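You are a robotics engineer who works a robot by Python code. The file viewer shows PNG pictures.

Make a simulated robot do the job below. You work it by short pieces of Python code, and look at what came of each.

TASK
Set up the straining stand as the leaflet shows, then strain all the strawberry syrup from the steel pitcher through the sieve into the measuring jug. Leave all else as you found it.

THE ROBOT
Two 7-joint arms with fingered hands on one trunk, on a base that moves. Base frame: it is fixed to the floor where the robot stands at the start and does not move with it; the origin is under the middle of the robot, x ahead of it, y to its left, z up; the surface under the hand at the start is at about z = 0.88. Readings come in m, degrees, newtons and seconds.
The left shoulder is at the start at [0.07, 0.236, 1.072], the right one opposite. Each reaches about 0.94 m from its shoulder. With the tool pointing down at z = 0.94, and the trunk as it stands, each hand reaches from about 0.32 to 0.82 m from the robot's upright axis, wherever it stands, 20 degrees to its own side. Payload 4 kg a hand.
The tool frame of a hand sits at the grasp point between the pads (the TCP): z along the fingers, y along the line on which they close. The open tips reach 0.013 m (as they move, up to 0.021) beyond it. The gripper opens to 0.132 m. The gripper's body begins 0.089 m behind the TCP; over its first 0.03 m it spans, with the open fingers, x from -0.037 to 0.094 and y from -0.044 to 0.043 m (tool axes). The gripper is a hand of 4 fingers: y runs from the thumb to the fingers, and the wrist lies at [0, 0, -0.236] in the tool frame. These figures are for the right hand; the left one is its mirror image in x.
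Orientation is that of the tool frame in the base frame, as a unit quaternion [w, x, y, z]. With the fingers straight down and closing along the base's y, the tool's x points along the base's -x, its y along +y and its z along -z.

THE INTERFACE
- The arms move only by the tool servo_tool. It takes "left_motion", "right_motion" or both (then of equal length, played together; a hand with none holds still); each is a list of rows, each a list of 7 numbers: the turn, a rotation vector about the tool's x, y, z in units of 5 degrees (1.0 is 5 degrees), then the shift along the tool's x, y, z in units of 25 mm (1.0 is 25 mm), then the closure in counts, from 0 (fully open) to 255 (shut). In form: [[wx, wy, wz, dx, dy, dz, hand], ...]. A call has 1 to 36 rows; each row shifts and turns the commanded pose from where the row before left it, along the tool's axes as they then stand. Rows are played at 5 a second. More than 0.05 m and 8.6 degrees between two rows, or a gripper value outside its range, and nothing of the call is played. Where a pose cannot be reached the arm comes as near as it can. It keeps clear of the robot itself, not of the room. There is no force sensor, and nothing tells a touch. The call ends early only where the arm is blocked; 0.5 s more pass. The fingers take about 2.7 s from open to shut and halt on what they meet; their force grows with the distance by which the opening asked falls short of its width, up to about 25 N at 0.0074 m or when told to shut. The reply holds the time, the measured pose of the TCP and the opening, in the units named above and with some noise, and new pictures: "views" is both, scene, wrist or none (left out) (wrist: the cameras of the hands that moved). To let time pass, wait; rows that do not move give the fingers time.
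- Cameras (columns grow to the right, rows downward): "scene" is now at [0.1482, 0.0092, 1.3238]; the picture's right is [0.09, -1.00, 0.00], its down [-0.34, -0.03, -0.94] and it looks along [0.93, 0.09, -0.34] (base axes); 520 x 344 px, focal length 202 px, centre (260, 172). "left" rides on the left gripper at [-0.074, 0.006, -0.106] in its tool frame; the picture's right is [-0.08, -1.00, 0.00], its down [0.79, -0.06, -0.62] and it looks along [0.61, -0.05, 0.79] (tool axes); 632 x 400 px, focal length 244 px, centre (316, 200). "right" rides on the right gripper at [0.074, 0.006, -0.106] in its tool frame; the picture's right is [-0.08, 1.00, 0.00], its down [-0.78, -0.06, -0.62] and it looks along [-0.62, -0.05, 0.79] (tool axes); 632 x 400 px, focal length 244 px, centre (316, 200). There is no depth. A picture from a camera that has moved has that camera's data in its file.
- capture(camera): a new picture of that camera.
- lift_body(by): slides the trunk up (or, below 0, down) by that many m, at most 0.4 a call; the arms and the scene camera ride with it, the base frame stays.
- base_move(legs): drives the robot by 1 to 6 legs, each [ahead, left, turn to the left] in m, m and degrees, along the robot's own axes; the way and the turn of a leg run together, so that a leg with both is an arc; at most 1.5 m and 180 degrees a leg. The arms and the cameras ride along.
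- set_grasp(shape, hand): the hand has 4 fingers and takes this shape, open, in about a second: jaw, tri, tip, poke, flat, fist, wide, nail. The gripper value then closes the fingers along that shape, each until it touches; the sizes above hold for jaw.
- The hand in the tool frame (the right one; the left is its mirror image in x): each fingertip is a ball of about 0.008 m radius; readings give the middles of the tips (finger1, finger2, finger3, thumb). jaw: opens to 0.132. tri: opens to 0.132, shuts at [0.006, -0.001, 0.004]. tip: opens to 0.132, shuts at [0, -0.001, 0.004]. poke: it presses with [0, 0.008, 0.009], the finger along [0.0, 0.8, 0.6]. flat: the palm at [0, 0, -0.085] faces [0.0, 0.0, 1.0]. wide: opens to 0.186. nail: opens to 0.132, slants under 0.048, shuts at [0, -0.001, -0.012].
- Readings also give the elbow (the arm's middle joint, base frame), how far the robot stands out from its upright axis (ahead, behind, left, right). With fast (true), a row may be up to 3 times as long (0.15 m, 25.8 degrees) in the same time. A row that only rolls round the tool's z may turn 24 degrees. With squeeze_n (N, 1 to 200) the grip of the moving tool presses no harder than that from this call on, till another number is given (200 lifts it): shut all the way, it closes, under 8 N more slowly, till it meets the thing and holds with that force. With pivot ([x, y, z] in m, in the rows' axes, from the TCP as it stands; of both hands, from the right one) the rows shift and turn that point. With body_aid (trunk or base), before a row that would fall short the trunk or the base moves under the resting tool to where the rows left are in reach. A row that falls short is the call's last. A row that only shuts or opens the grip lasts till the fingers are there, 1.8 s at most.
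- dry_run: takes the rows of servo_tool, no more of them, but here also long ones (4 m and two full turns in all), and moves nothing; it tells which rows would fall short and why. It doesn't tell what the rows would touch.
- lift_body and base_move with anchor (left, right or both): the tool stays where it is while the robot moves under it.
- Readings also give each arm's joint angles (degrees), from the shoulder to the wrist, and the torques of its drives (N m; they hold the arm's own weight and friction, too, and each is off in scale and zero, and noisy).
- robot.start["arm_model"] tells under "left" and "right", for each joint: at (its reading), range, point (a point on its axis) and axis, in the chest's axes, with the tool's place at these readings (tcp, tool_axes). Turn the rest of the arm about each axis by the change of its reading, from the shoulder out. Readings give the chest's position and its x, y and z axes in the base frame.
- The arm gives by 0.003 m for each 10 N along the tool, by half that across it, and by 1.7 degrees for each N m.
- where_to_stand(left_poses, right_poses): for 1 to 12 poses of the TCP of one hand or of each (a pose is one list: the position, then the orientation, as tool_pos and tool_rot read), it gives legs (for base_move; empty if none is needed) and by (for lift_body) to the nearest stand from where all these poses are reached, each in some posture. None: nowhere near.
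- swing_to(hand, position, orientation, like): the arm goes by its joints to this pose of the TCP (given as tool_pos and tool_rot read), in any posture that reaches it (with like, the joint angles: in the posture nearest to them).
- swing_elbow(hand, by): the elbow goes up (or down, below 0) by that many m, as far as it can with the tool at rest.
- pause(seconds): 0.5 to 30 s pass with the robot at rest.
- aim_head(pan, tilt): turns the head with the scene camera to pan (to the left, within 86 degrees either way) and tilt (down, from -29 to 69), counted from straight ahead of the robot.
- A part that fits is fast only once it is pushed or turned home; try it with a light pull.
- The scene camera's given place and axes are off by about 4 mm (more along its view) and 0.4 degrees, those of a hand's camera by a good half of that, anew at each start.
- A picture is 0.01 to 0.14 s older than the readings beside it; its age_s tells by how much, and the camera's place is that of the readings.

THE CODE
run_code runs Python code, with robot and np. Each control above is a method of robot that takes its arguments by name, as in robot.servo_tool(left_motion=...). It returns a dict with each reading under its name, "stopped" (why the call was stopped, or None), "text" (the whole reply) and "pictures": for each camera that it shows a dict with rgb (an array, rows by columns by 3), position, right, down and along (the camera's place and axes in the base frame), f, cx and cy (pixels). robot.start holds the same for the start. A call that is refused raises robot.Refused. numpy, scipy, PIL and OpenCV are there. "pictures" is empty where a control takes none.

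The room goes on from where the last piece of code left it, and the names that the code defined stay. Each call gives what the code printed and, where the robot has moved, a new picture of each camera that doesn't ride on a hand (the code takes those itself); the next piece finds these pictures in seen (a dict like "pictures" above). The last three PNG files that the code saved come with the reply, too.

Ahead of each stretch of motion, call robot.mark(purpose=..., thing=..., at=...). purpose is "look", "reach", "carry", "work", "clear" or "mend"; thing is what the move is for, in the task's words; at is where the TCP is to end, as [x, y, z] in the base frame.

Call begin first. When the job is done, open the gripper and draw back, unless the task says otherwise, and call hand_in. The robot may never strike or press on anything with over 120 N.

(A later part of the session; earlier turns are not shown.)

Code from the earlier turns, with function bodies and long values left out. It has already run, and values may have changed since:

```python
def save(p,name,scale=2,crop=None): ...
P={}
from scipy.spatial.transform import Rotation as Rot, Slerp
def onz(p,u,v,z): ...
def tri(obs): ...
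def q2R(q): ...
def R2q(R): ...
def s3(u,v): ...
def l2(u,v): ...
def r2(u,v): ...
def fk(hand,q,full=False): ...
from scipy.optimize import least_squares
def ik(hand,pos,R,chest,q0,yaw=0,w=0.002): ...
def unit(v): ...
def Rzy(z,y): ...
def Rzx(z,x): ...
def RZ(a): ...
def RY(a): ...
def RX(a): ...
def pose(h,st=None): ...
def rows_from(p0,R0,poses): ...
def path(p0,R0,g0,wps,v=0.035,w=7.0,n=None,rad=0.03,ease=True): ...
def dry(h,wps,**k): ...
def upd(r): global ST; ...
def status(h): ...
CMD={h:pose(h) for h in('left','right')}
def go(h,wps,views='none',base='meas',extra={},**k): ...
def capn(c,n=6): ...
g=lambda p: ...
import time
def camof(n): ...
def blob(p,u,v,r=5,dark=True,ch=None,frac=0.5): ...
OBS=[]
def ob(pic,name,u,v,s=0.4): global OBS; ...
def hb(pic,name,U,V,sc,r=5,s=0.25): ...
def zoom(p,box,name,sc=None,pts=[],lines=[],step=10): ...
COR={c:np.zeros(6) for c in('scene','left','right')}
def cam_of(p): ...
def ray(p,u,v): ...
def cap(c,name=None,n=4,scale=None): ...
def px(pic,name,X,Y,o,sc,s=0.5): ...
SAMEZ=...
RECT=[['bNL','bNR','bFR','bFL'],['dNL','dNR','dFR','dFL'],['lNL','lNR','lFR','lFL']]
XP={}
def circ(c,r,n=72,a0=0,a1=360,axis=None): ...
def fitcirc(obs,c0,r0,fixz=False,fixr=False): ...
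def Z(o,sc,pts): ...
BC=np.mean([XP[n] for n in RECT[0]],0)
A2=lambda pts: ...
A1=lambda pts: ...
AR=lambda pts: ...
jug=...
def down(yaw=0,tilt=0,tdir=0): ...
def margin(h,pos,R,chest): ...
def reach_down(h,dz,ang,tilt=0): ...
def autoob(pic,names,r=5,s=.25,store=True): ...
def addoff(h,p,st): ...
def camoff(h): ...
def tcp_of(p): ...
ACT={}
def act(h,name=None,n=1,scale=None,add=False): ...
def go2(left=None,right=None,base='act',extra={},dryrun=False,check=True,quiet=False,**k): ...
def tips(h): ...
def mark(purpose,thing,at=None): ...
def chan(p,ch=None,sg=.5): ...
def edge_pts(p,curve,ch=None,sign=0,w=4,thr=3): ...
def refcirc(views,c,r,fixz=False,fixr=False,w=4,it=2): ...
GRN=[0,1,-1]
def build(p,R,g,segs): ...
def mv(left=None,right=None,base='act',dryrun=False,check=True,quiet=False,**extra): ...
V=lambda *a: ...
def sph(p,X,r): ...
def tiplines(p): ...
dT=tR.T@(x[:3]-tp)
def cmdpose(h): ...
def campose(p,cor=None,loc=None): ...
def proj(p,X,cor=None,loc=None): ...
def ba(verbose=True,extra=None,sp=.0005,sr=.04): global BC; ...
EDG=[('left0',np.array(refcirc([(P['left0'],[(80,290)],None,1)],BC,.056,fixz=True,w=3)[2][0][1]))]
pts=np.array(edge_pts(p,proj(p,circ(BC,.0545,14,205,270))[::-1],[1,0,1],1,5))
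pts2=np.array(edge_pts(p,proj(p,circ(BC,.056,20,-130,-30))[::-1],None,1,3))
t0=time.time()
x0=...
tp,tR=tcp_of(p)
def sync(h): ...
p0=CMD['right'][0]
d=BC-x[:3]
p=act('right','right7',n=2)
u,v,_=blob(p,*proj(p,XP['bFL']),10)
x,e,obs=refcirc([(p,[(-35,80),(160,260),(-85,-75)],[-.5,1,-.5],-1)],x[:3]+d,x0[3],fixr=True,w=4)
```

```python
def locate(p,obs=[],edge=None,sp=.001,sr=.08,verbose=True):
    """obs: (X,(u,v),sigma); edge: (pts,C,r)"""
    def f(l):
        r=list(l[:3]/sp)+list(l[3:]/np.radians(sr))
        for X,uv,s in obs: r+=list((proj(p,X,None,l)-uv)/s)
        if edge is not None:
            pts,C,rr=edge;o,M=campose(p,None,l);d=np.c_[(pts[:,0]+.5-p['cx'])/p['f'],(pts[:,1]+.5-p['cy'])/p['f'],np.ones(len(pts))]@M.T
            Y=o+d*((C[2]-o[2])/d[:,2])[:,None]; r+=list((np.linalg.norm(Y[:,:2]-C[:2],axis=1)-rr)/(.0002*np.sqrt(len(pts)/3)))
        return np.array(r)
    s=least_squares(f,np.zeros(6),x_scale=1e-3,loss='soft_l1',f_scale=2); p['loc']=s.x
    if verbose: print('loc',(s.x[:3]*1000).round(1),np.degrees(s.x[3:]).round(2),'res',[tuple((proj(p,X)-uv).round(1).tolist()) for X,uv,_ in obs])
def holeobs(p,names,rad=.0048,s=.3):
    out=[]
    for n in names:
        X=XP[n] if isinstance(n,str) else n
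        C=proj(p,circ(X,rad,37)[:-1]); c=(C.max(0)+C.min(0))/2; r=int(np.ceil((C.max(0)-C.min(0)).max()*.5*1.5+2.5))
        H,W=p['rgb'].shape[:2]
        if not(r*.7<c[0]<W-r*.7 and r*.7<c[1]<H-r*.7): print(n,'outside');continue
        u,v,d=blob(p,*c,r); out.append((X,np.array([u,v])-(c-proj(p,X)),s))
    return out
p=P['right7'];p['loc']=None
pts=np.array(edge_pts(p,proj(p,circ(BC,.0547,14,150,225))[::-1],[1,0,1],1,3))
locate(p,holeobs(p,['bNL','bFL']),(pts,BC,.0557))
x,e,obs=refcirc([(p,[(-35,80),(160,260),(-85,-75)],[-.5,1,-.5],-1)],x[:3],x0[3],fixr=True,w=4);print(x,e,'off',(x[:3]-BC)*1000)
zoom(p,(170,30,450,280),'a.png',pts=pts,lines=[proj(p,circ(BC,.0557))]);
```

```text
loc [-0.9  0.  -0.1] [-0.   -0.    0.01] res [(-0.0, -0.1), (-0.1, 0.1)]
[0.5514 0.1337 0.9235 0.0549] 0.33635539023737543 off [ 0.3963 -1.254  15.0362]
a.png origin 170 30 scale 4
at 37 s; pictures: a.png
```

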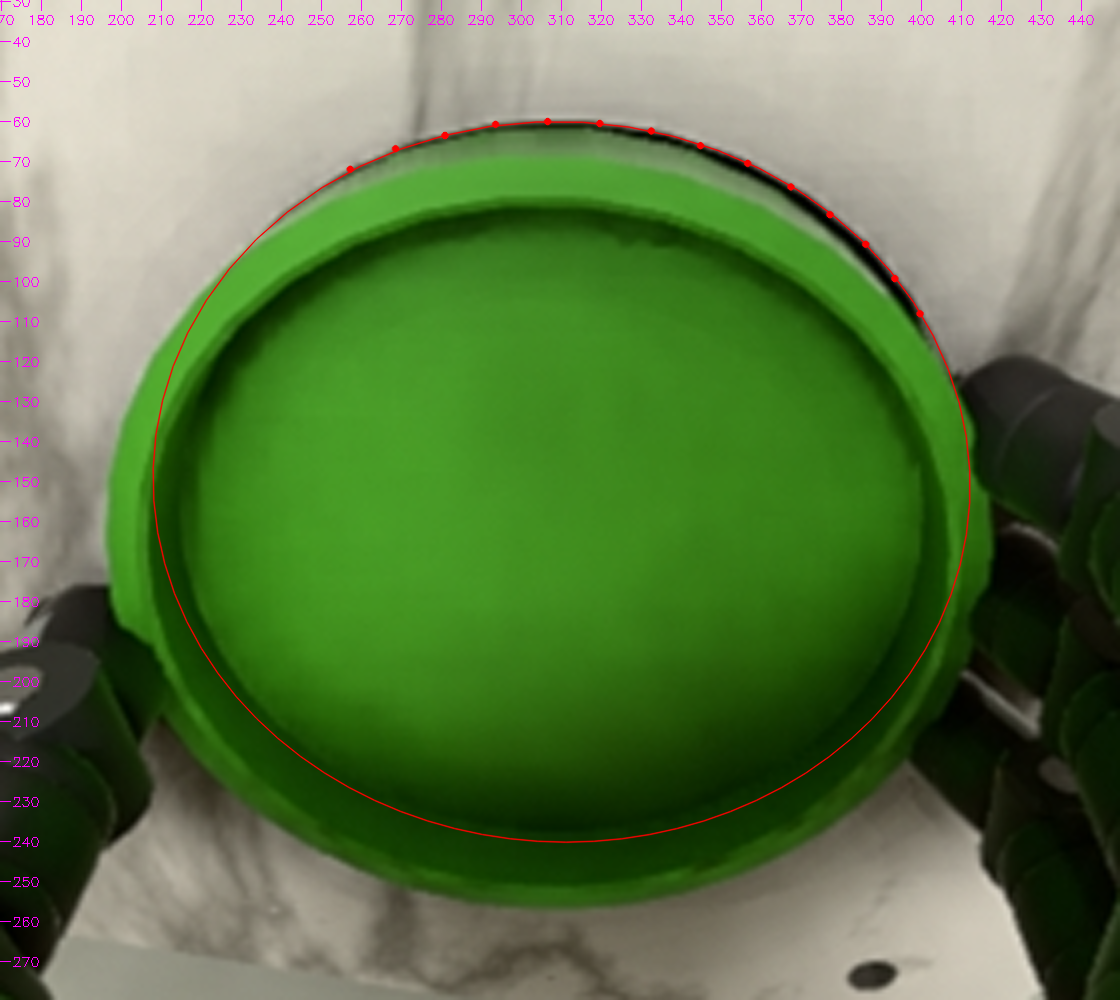

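```python
p0=CMD['right'][0]
mv(right=[([(p0+[-.0003,.0011,0],)],dict(n=1)),([(p0+[-.0003,.0011,-.0025],)],dict(n=2))],base='cmd')
p=act('right','right8',n=2)
locate(p,holeobs(p,['bNL','bFL']))
x,e,obs=refcirc([(p,[(-35,80),(160,260),(-85,-75)],[-.5,1,-.5],-1)],x[:3]+[0,.001,-.002],x0[3],fixr=True,w=4);print(x,e,'off',(x[:3]-BC)*1000)
zoom(p,(170,30,450,280),'a.png');tips('right')
```

```text
right 3 rows t=37.3 at [0.5516 0.1373 0.9213] err [-0.   2.9 -0.5] mm [ 0.1  -0.14 -0.1 ] open 0.0963
   q [96.8, 5.6, -113.4, 91.4, -67.0, 6.0, 61.0] tq [19.76, 0.71, 7.64, -2.02, 0.13, 0.0, 0.06] elbow [0.4767, -0.1153, 1.3416]
loc [0.  0.2 1. ] [ 0.01  0.02 -0.04] res [(0.1, 0.1), (-0.2, -0.1)]
[0.5514 0.1338 0.9229 0.0549] 0.3447234045269422 off [ 0.4364 -1.1443 14.3816]
a.png origin 170 30 scale 4
right jaw open 0.0963 [[0.022, 0.0545, 0.0061], [0.0, 0.0582, 0.005], [-0.023, 0.0526, 0.0058], [-0.0005, -0.0639, 0.0033]]
at 37 s; pictures: scene, a.png
```

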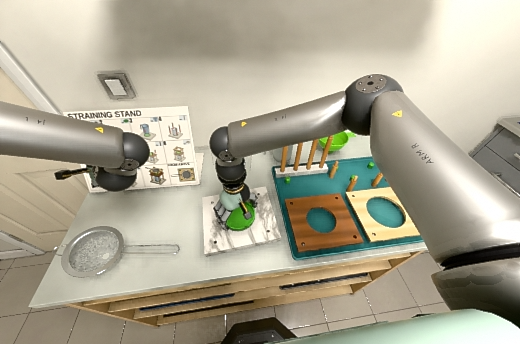

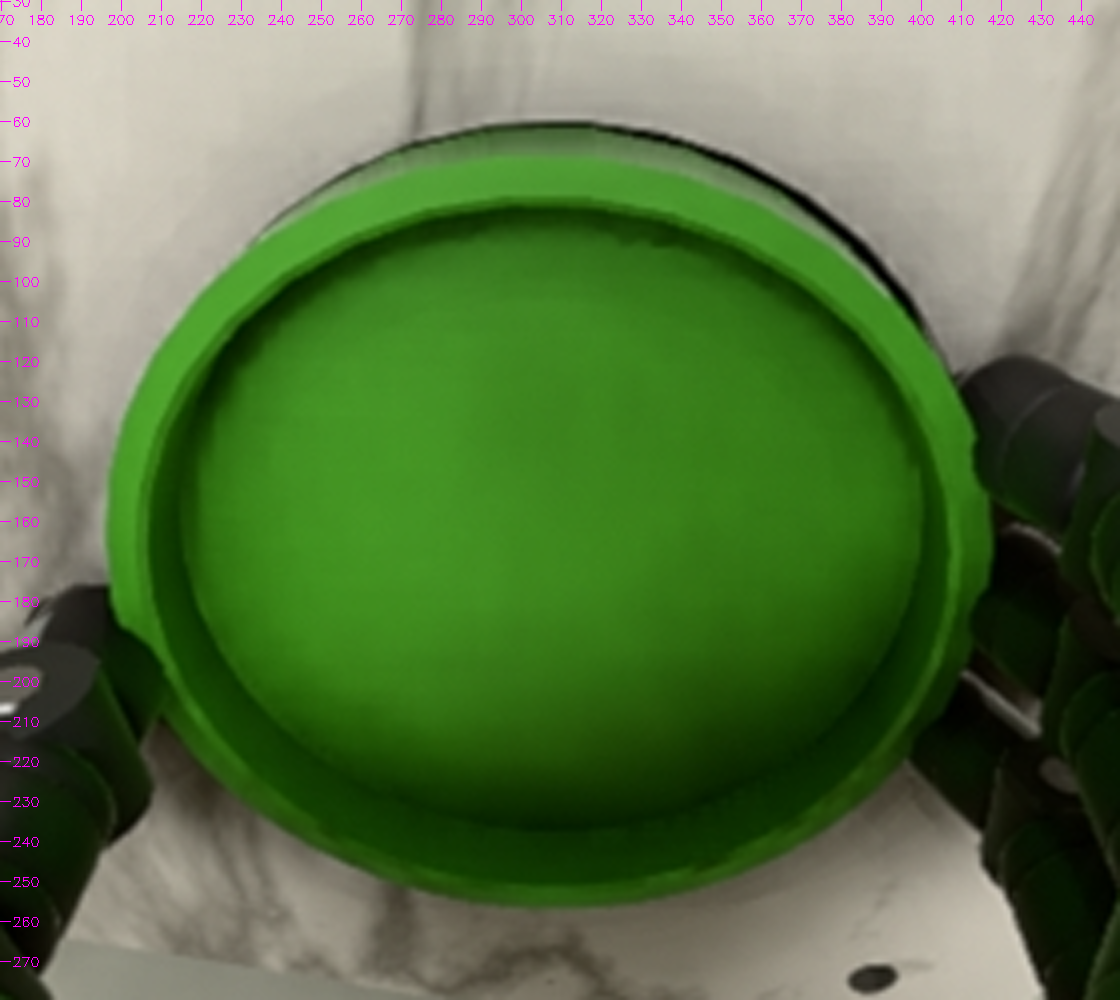

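```python
p0=CMD['right'][0]
mv(right=[([(p0+[-.0003,.0013,.0017],)],dict(n=2))],base='cmd')
p=act('right','right9',n=2)
locate(p,holeobs(p,['bNL','bFL']))
x,e,obs=refcirc([(p,[(-35,80),(160,260),(-85,-75)],[-.5,1,-.5],-1)],x[:3]+[0,.001,0],x0[3],fixr=True,w=4);print(x,e,'off',(x[:3]-BC)*1000)
zoom(p,(170,30,450,280),'a.png');tips('right')
```

```text
right 2 rows t=38.1 at [0.5509 0.1382 0.9231] err [-0.4  2.5 -0.4] mm [ 0.14 -0.05 -0.17] open 0.0963
   q [96.9, 5.6, -113.2, 91.7, -67.1, 5.9, 61.2] tq [22.51, 0.37, 9.15, -1.66, 0.02, 0.02, 0.15] elbow [0.4739, -0.1175, 1.3441]
loc [ 0.1 -0.8 -0. ] [-0.01 -0.   -0.01] res [(0.0, -0.0), (-0.1, 0.0)]
[0.5508 0.1338 0.9238 0.0549] 0.2767248517413549 off [-0.213  -1.1558 15.2522]
a.png origin 170 30 scale 4
right jaw open 0.0963 [[0.022, 0.0545, 0.0061], [0.0, 0.0582, 0.005], [-0.023, 0.0526, 0.0058], [-0.0005, -0.0639, 0.0033]]
at 38 s; pictures: scene, a.png
```

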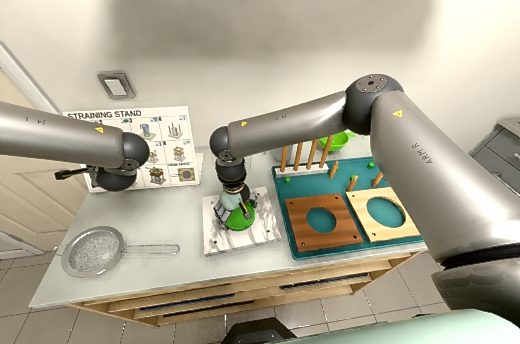

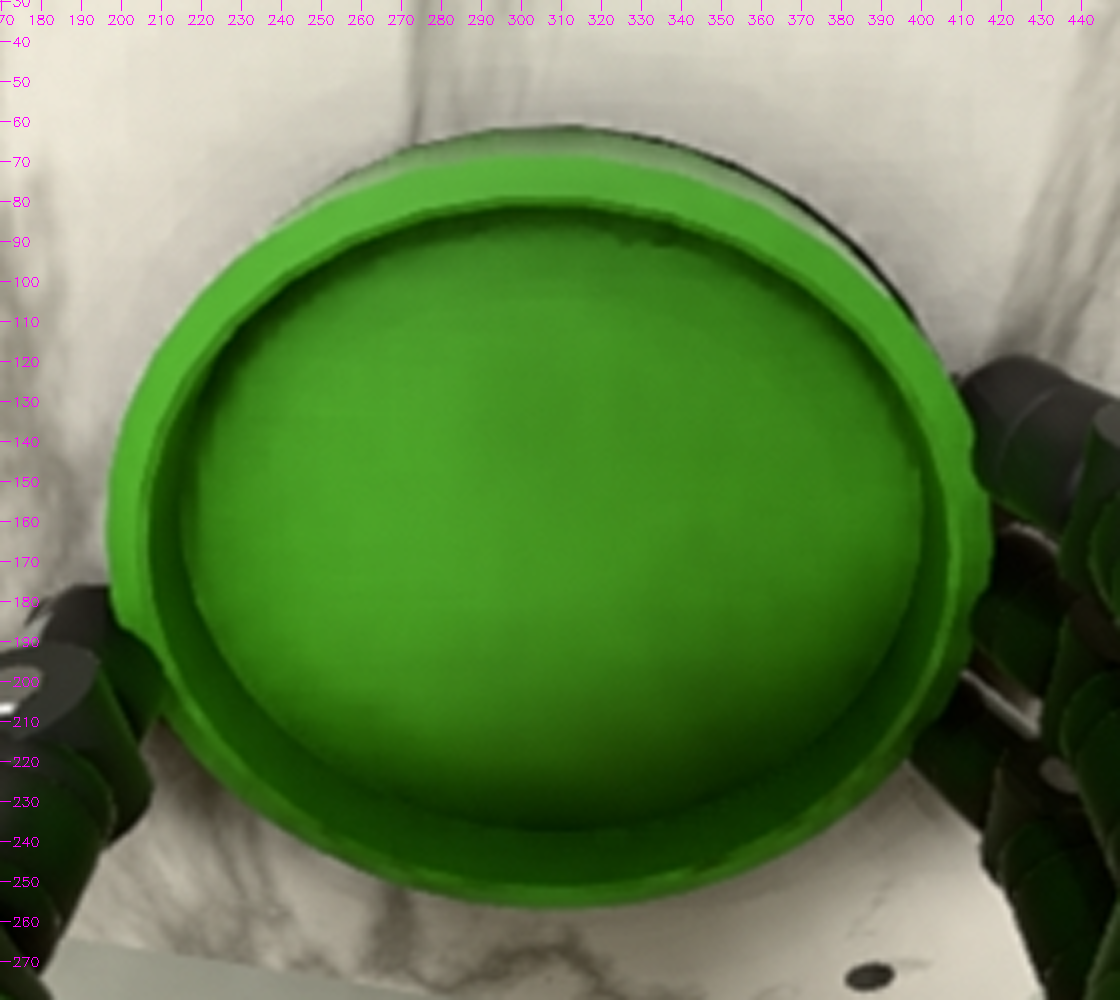

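```python
def dishnow(name):
    global x
    p=act('right',name,n=2)
    locate(p,holeobs(p,['bNL','bFL']))
    x,e,obs=refcirc([(p,[(-35,80),(160,260),(-85,-75)],[-.5,1,-.5],-1)],x[:3],x0[3],fixr=True,w=4);print(x,e,'off',(x[:3]-BC)*1000)
    zoom(p,(170,30,450,280),'a.png');return p
p0=CMD['right'][0]
mv(right=[([(p0+[0,.0014,0],)],dict(n=1)),255],base='cmd')
p=dishnow('right9')
```

```text
right 2 rows t=38.8 at [0.5516 0.1395 0.923 ] err [ 0.3  2.4 -0.5] mm [ 0.07 -0.09 -0.18] open 0.0963
   q [96.8, 5.2, -113.2, 91.4, -67.2, 6.0, 61.3] tq [21.46, 0.13, 9.42, -1.81, 0.33, 0.25, 0.07] elbow [0.4796, -0.1145, 1.3403]
loc [-0.8  0.2  0.1] [0.   0.   0.02] res [(-0.0, -0.0), (0.0, 0.0)]
[0.5506 0.1359 0.9238 0.0549] 0.35264085739956613 off [-0.3375  0.9698 15.3036]
a.png origin 170 30 scale 4
at 39 s; pictures: scene, a.png
```

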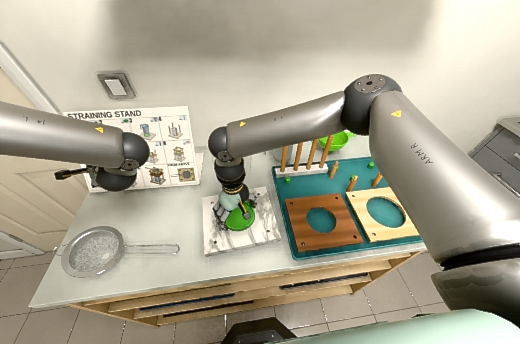

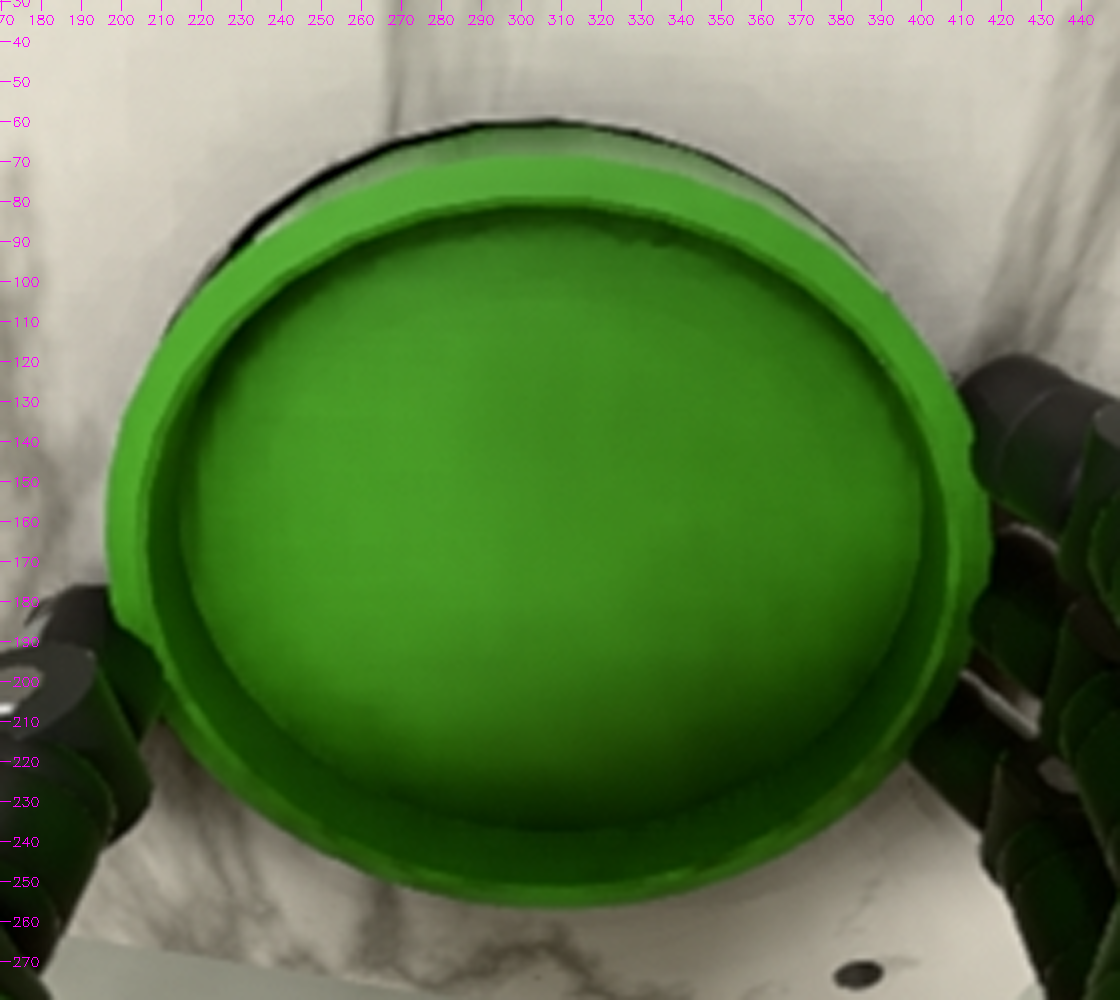

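```python
p0=CMD['right'][0]
mv(right=[([(p0+[.0001,-.0008,-.0008],)],dict(n=1)),255],base='cmd')
p=dishnow('right9')
mark('clear','green dish')
mv(right=[10],base='cmd')
x=x-[0,0,.002,0]
p=dishnow('right10');tips('right')
```

```text
right 2 rows t=39.2 at [0.5516 0.1379 0.9219] err [ 0.2  1.6 -0.7] mm [ 0.14 -0.15 -0.19] open 0.0963
   q [96.7, 5.4, -113.2, 91.5, -67.1, 5.9, 61.2] tq [21.37, 0.91, 8.85, -1.9, 0.05, 0.06, 0.1] elbow [0.4779, -0.1169, 1.3444]
loc [-1.1  1.3  0.5] [0.02 0.02 0.01] res [(0.1, 0.0), (-0.0, -0.1)]
[0.5502 0.1355 0.9232 0.0549] 0.34830082932802925 off [-0.7361  0.562  14.6631]
a.png origin 170 30 scale 4
right 1 rows t=40.8 at [0.5516 0.1377 0.9218] err [ 0.2  1.4 -0.8] mm [ 0.08 -0.17 -0.21] open 0.126
   q [96.7, 5.4, -113.2, 91.5, -67.1, 5.8, 61.3] tq [21.98, 0.26, 8.92, -1.96, 0.1, 0.09, 0.07] elbow [0.4779, -0.1169, 1.3444]
loc [-1.1  1.3  0.6] [0.02 0.02 0.01] res [(0.0, 0.0), (0.0, -0.0)]
[0.5507 0.135  0.9192 0.0549] 0.176404699765769 off [-0.2982  0.0751 10.6796]
a.png origin 170 30 scale 4
right jaw open 0.126 [[0.0231, 0.0711, 0.0045], [-0.0002, 0.0719, 0.0053], [-0.0232, 0.0709, 0.0058], [-0.0002, -0.0728, 0.0032]]
at 41 s; pictures: scene, a.png
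```

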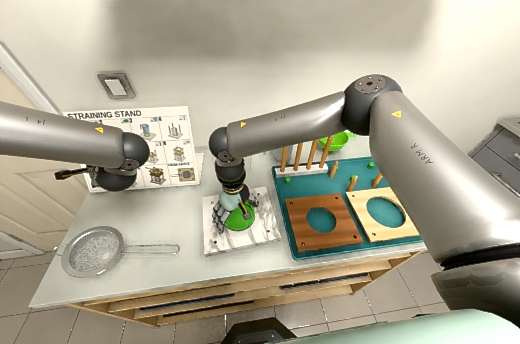

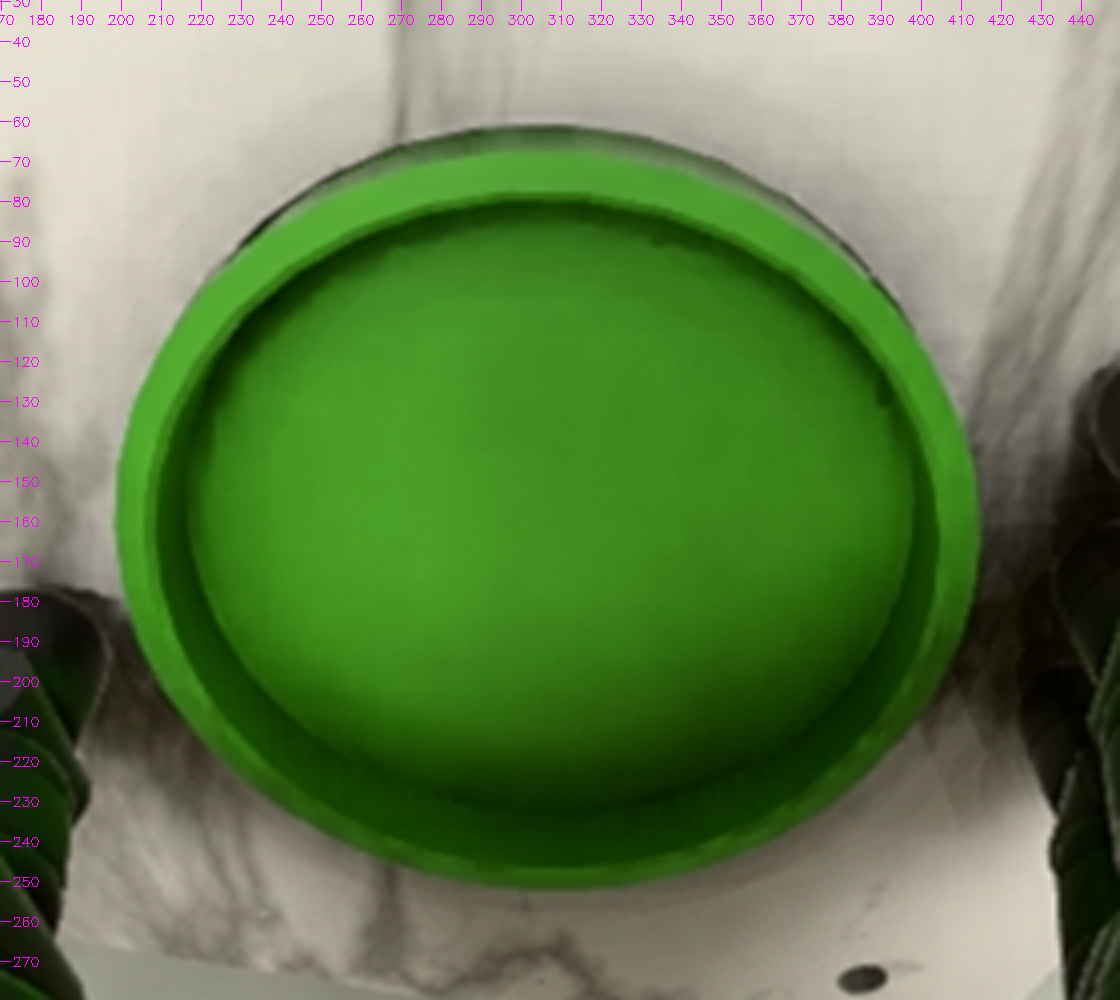

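```python
DISHZ=x[2]
S4=P['scene4']
zoom(S4,(200,120,310,190),'a.png',lines=[proj(S4,circ(jug[:3],jug[3]))])
zoom(P['scene3'],(155,0,300,85),'b.png',lines=[proj(P['scene3'],circ(jug[:3],jug[3]))])
Rj=down(140,22,-40)
pj=V(jug[0],jug[1],jug[2]-.017)
pre=pj-.075*Rj[:,2]
print(pre)
Rpost=down(90)
sync('right'); act('left');CMD['left']=ACT['left'];sync('left')
p0=CMD['right'][0]
Rseg=[([(p0+[0,0,.07],down(30)),(V(.60,-.04,1.135),down(65)),(V(.69,-.12,1.14),Rpost)],dict(n=17,rad=.05))]
Lseg=[([(V(.69,.33,1.13),Rot.from_matrix(CMD['left'][1]).__mul__(Rot.from_rotvec(Rot.from_matrix(CMD['left'][1].T@Rj).as_rotvec()*.55)).as_matrix()),(pre,Rj)],dict(n=17,rad=.06))]
mv(left=Lseg,right=Rseg,base='cmd',dryrun=True)
```

```text
a.png origin 200 120 scale 13
b.png origin 155 0 scale 10
[0.7786 0.1312 1.0809]
DRY 17 rows: every row is in reach
left fingertips at the last pose, as now bent (base frame): [[0.717, 0.087, 1.068], [0.734, 0.073, 1.076], [0.75, 0.06, 1.085], [0.829, 0.189, 1.077]]
right fingertips at the last pose, as now bent (base frame): [[0.618, -0.143, 1.135], [0.617, -0.12, 1.135], [0.618, -0.097, 1.134], [0.762, -0.12, 1.137]]
at 41 s; pictures: scene, a.png, b.png
```

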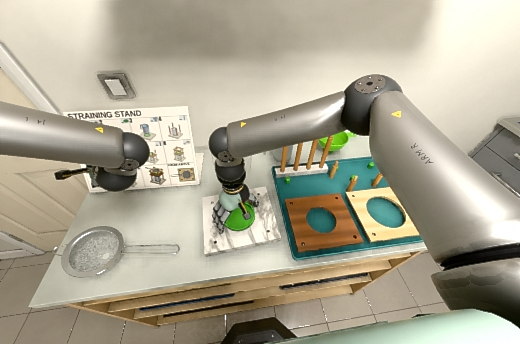

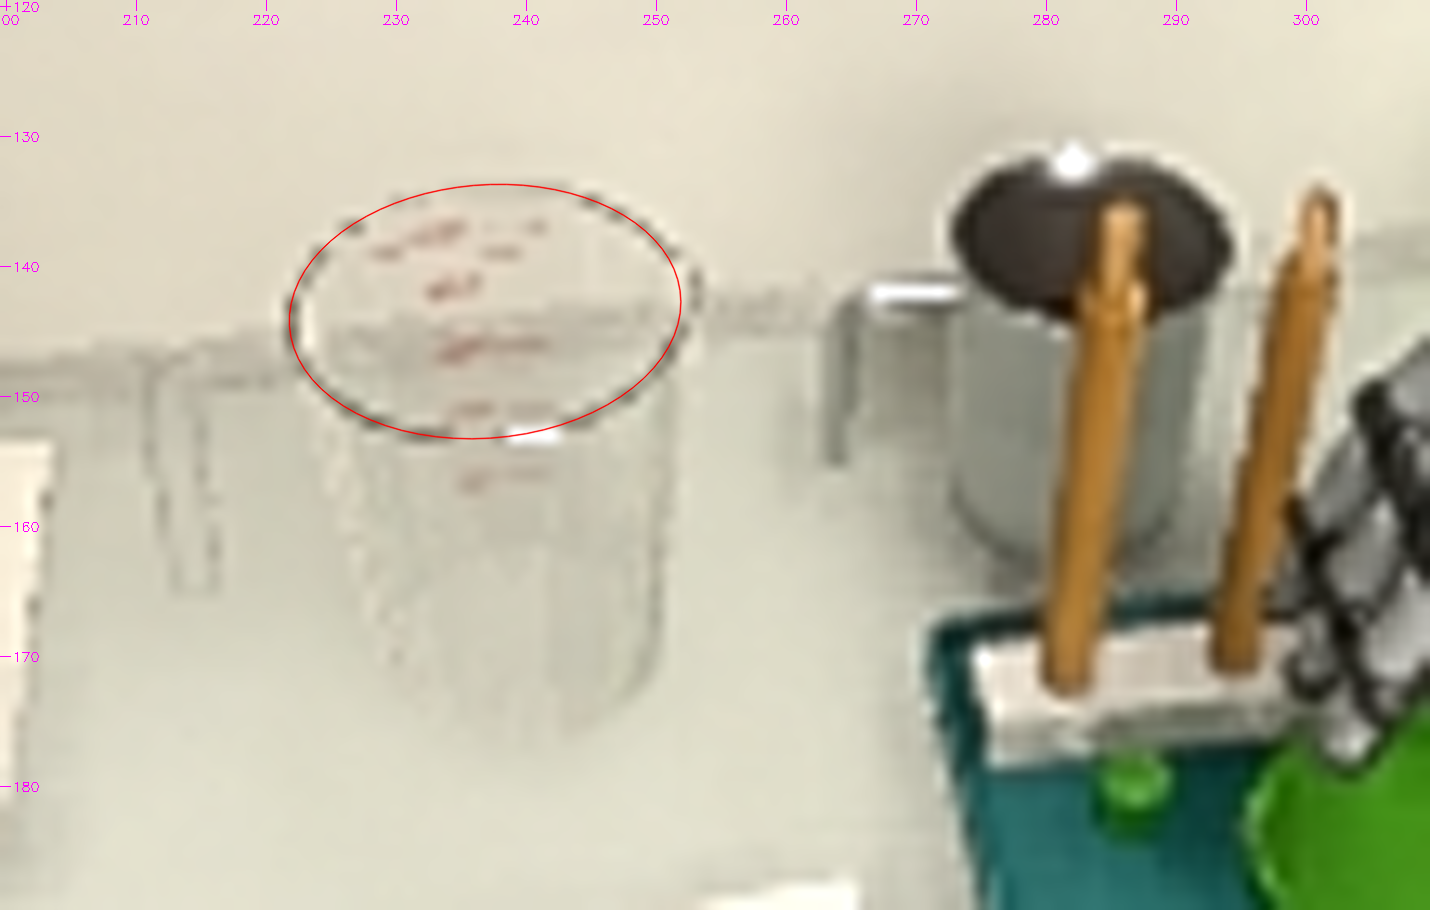

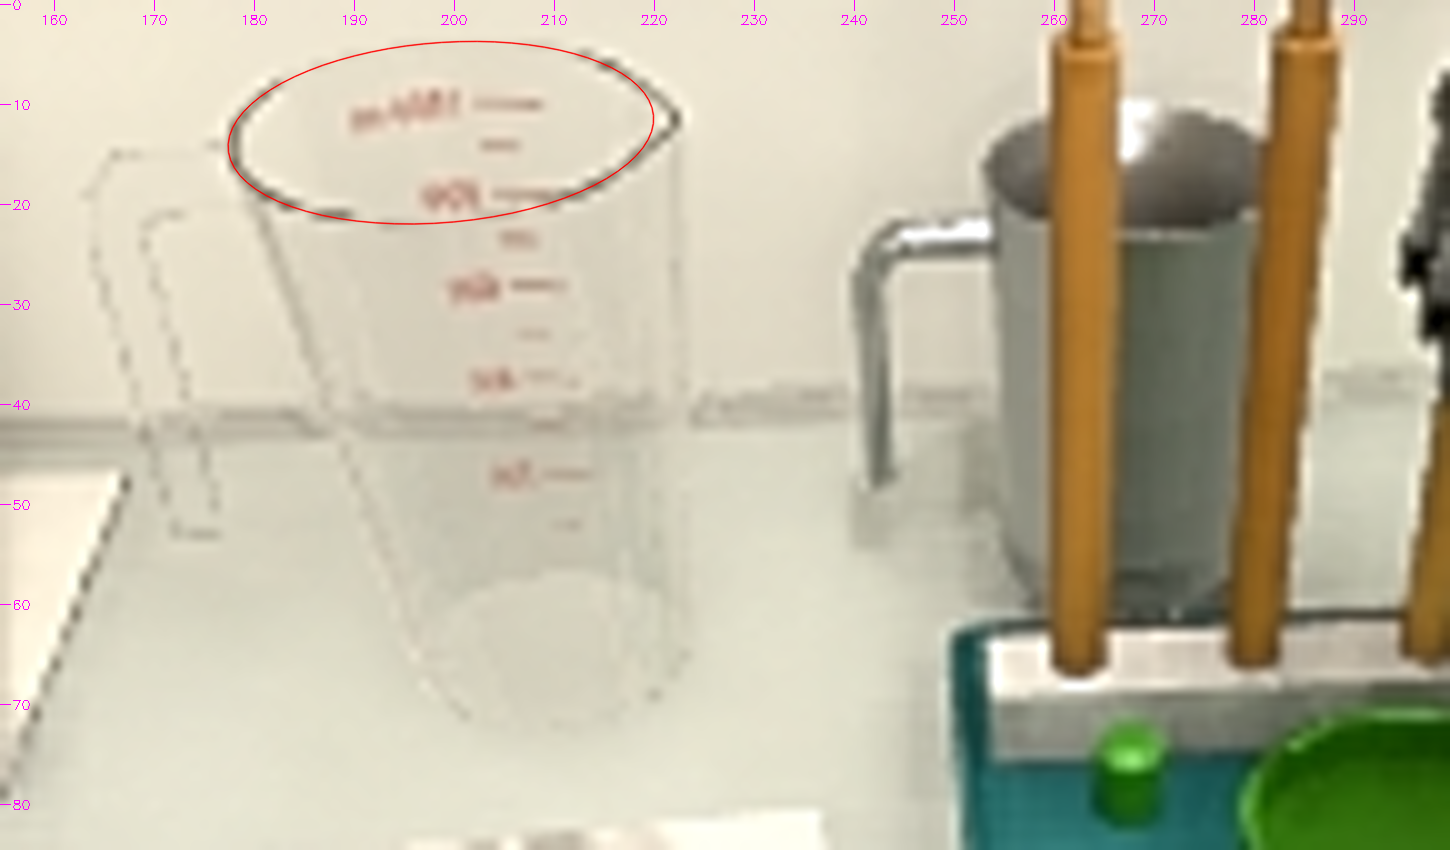

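```python
def Rmix(Ra,Rb,t): return Ra@Rot.from_rotvec(Rot.from_matrix(Ra.T@Rb).as_rotvec()*t).as_matrix()
Rj=down(136,22,-44)
pre=pj-.07*Rj[:,2]
Lseg=[([(V(.69,.33,1.13),Rmix(CMD['left'][1],Rj,.55)),(pre,Rj)],dict(n=17,rad=.06))]
mark('reach','measuring jug',pj)
mv(left=Lseg,right=Rseg,base='cmd')
p=act('left','left2',n=3); q=act('right','right11',n=2)
zoom(p,(100,0,560,400),'a.png',3,lines=[proj(p,circ(jug[:3],jug[3]))])
save(q,'b.png',2)
```

```text
left 17 rows t=45.4 at [0.7834 0.1334 1.0769] err [2.1 2.  0.7] mm [0.11 0.   0.22] open 0.1319
   q [104.9, 10.3, -110.9, 63.2, -57.6, 16.4, 15.5] tq [23.62, -0.19, 7.74, -2.77, 0.8, -0.11, 0.25] elbow [0.4665, 0.3913, 1.4002]
right 17 rows t=45.4 at [ 0.6865 -0.1213  1.1419] err [-3.5 -1.3  1.9] mm [-0.02 -0.1  -0.07] open 0.1264
   q [125.8, 23.6, -132.9, 77.6, -71.0, 36.9, -41.9] tq [23.13, -0.83, 7.01, -6.56, 0.06, -0.05, 0.17] elbow [0.408, -0.2299, 1.4988]
a.png origin 100 0 scale 3
at 45 s; pictures: scene, a.png, b.png
```

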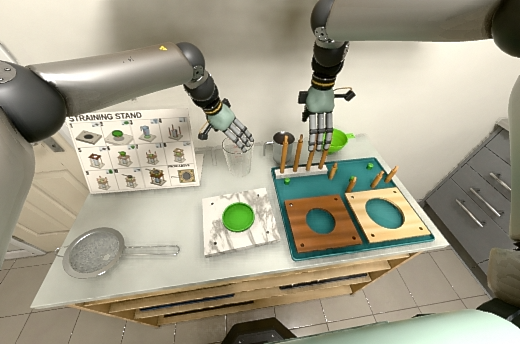

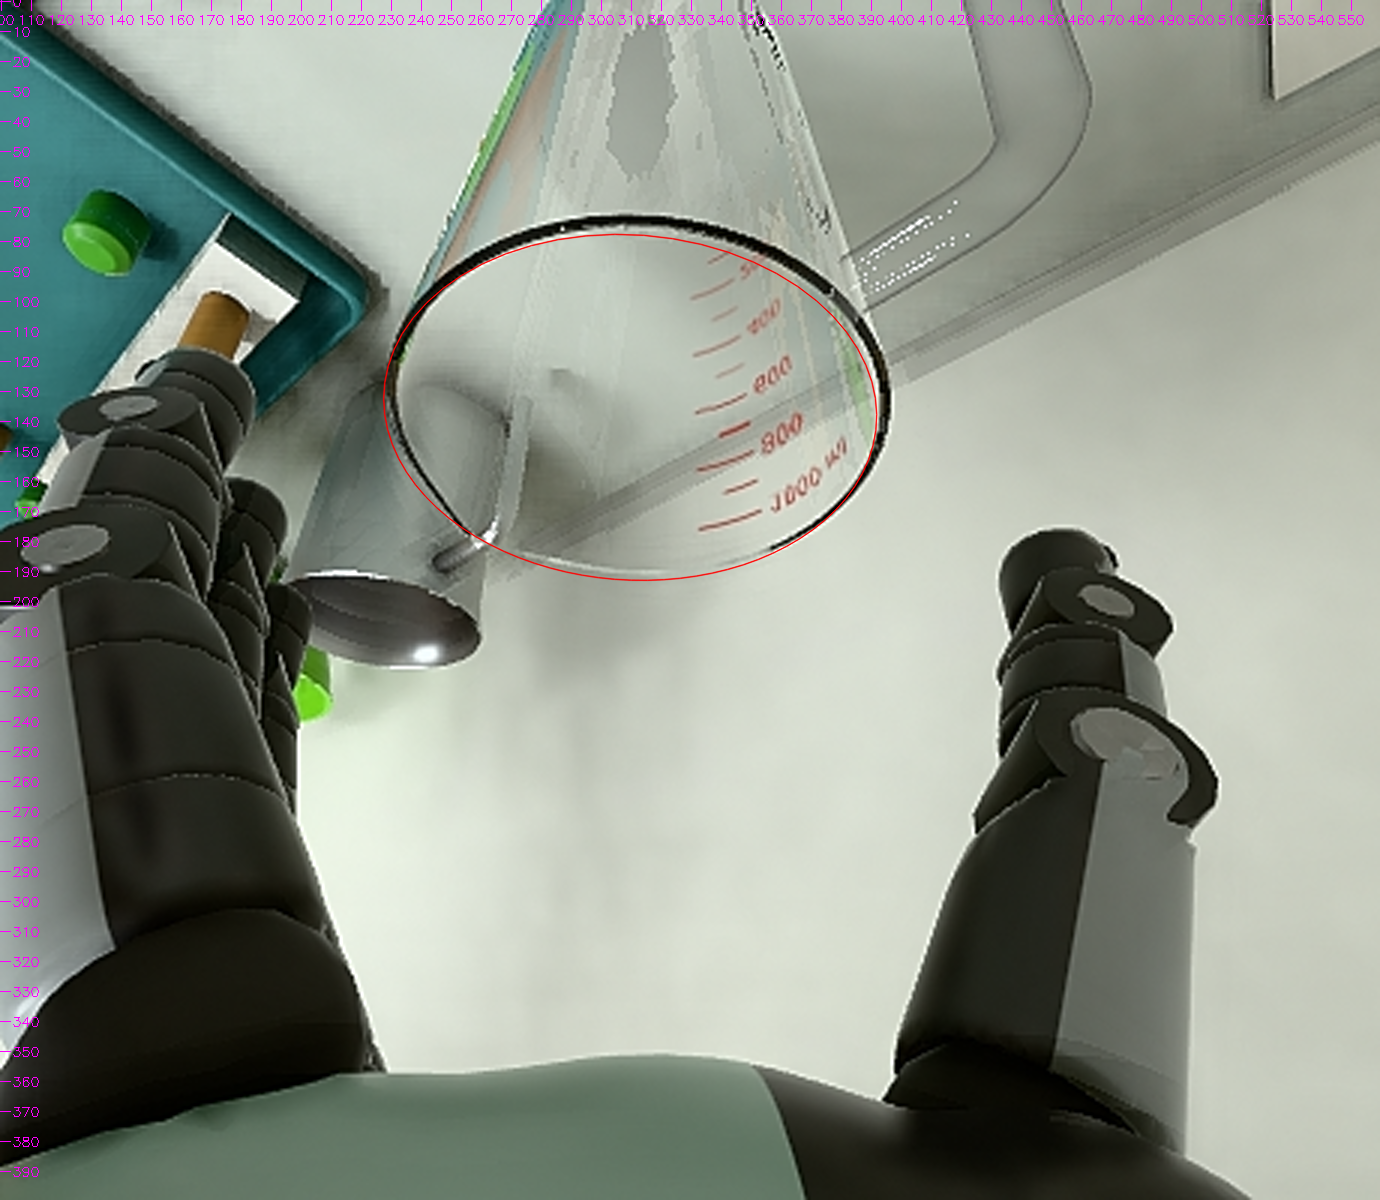

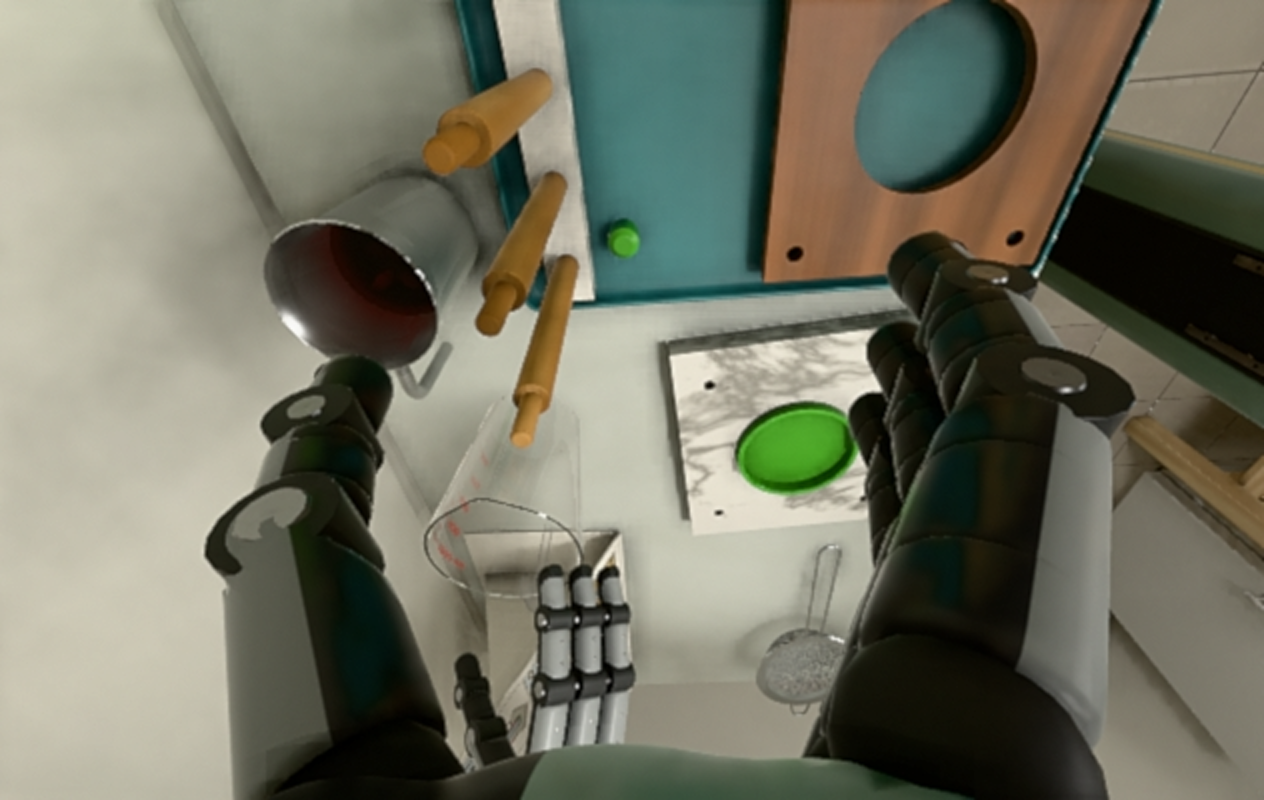

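```python
p=P['left2'];q=P['right11']
locate(q,holeobs(q,['bFR','bFL'])+holeobs(q,['dFL','dNL'],.006,.4))
AL=lambda pts:Z((100,0),3,pts)
o1=AL([(620,214),(500,240),(425,292),(891,395),(860,315),(770,248),(865,487),(775,552),(650,578)])
o2=[np.array(l2(*a)[1:]) for a in [(425,548),(437,520),(583,548),(560,521),(510,597),(460,589)]]
jug,e=fitcirc([(p,o1),(q,o2),(S4,Z((200,120),13,[(290,320),(318,255),(350,225),(400,435),(590,197),(630,398),(520,438)]))],jug[:3],jug[3]);print(jug,e)
hz=tri([(p,*AL([(1030,140)])[0]),(S4,*Z((200,120),13,[(178,378)])[0]),(P['scene3'],*Z((155,0),10,[(122,190)])[0])]);print(hz,np.degrees(np.arctan2(*(hz[0]-jug[:3])[1::-1])))
sp=onz(p,*AL([(478,540)])[0],jug[2]);print(sp,np.degrees(np.arctan2(*(sp-jug[:3])[1::-1])),np.linalg.norm(sp-jug[:3]))
zoom(p,(200,50,420,220),'a.png',lines=[proj(p,circ(jug[:3],jug[3]))])
zoom(q,(100,10,330,320),'b.png',lines=[proj(q,circ(jug[:3],jug[3]))],pts=[proj(q,XP[n]) for n in('p1t','p2t','p3t')]);
```

```text
loc [-0.1 -0.2 -0.5] [-0.03 -0.   -0.01] res [(-0.0, -0.0), (-0.0, -0.1), (0.2, 0.0), (-0.1, 0.0)]
[0.7998 0.1155 1.0277 0.0589] 0.6621435522507507
(array([0.7929, 0.2057, 1.0174]), [array([-7.1,  8. ]), array([-0.3,  0. ]), array([-1.1,  0.6])]) 94.4259251469951
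[0.8013 0.0539 1.0277] -88.63665537265648 0.061668742307141845
a.png origin 200 50 scale 6
b.png origin 100 10 scale 3
at 45 s; pictures: a.png, b.png
```

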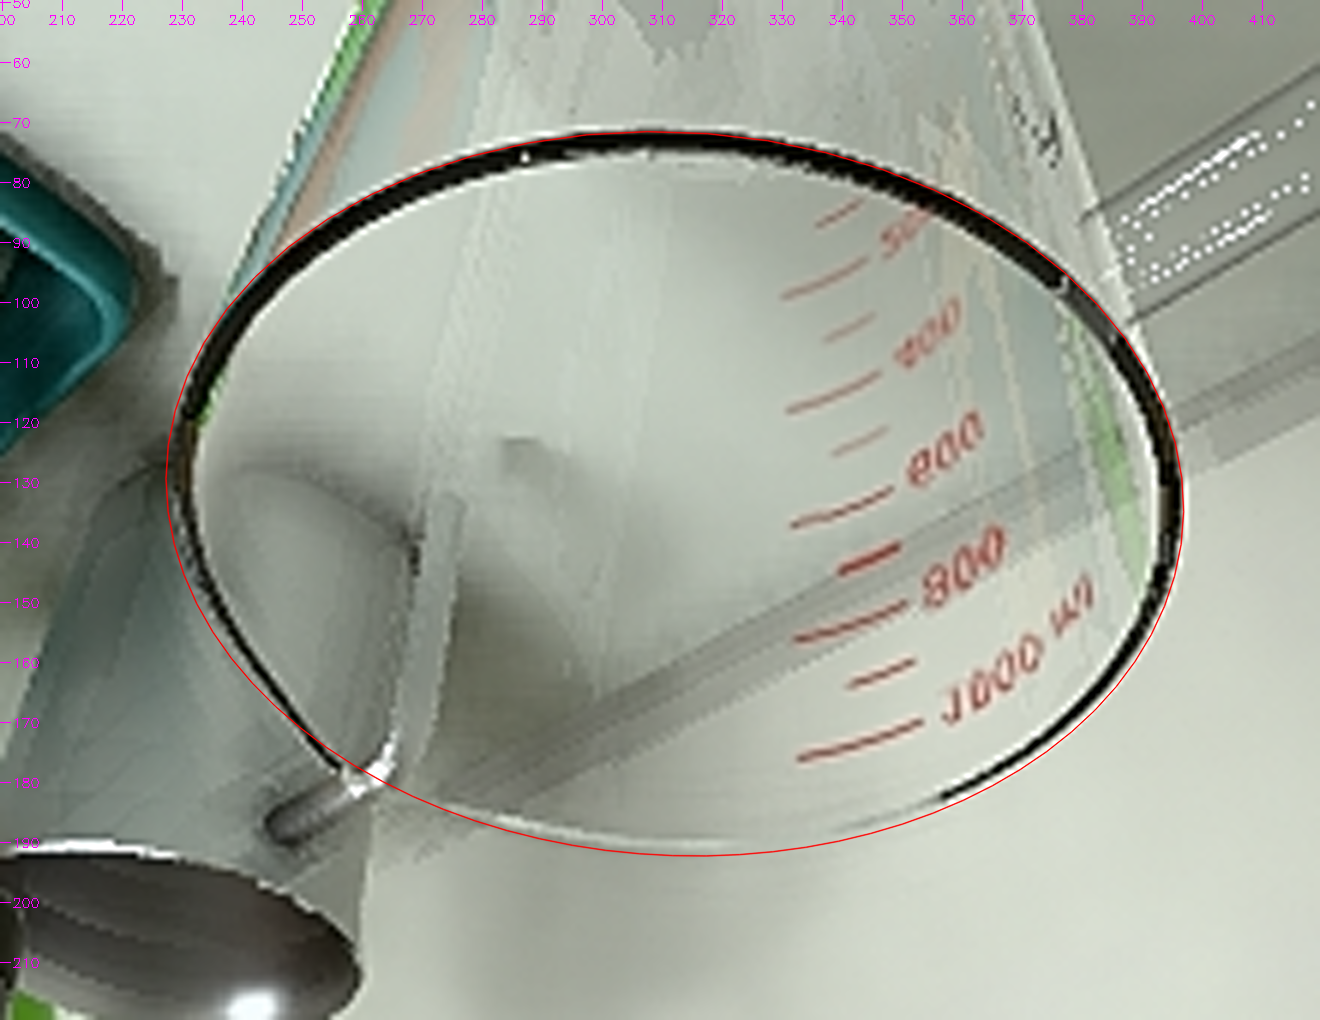

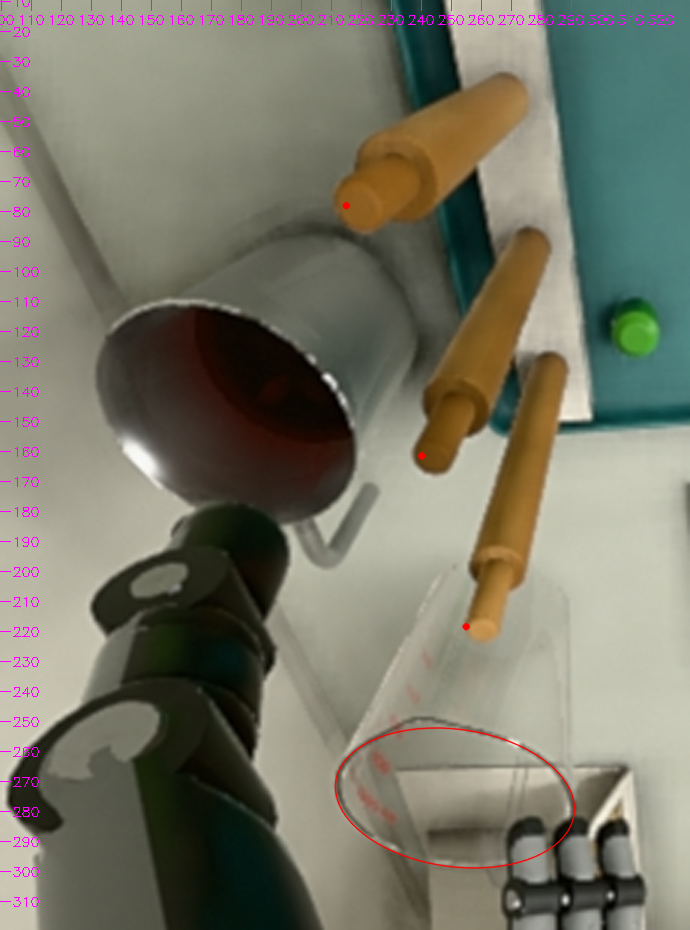

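```python
jug=V(.7995,.1158,1.0278,.058)
pj=V(jug[0],jug[1],1.0125)+.002*Rj[:,1]
e=ACT['left'][0]-CMD['left'][0]
mark('reach','measuring jug',pj)
mv(left=[([(pj-e*.7,)],dict(v=.02)),255,255],base='cmd',squeeze_n=18)
tips('left')
p=act('left','left3',n=2)
zoom(p,(100,0,560,400),'a.png',3,lines=[proj(p,circ(jug[:3],jug[3]))]+tiplines(p));
q=act('right','right12',n=2);zoom(q,(170,190,370,380),'b.png');
```

```text
left 7 rows t=48.5 at [0.7982 0.112  1.0132] err [ 1.6 -1.   1.2] mm [ 0.05 -0.03  0.21] open 0.1078
   q [97.8, 4.5, -113.1, 53.8, -53.3, 15.6, 13.1] tq [25.47, -0.16, 7.47, -3.39, 0.82, -0.01, 0.24] elbow [0.4779, 0.3566, 1.3559]
left jaw open 0.1078 [[-0.0234, 0.0576, 0.0049], [0.0015, 0.0623, 0.0048], [0.0231, 0.0591, 0.0054], [-0.0003, -0.0672, 0.0036]]
a.png origin 100 0 scale 3
b.png origin 170 190 scale 5
at 48 s; pictures: scene, a.png, b.png
```

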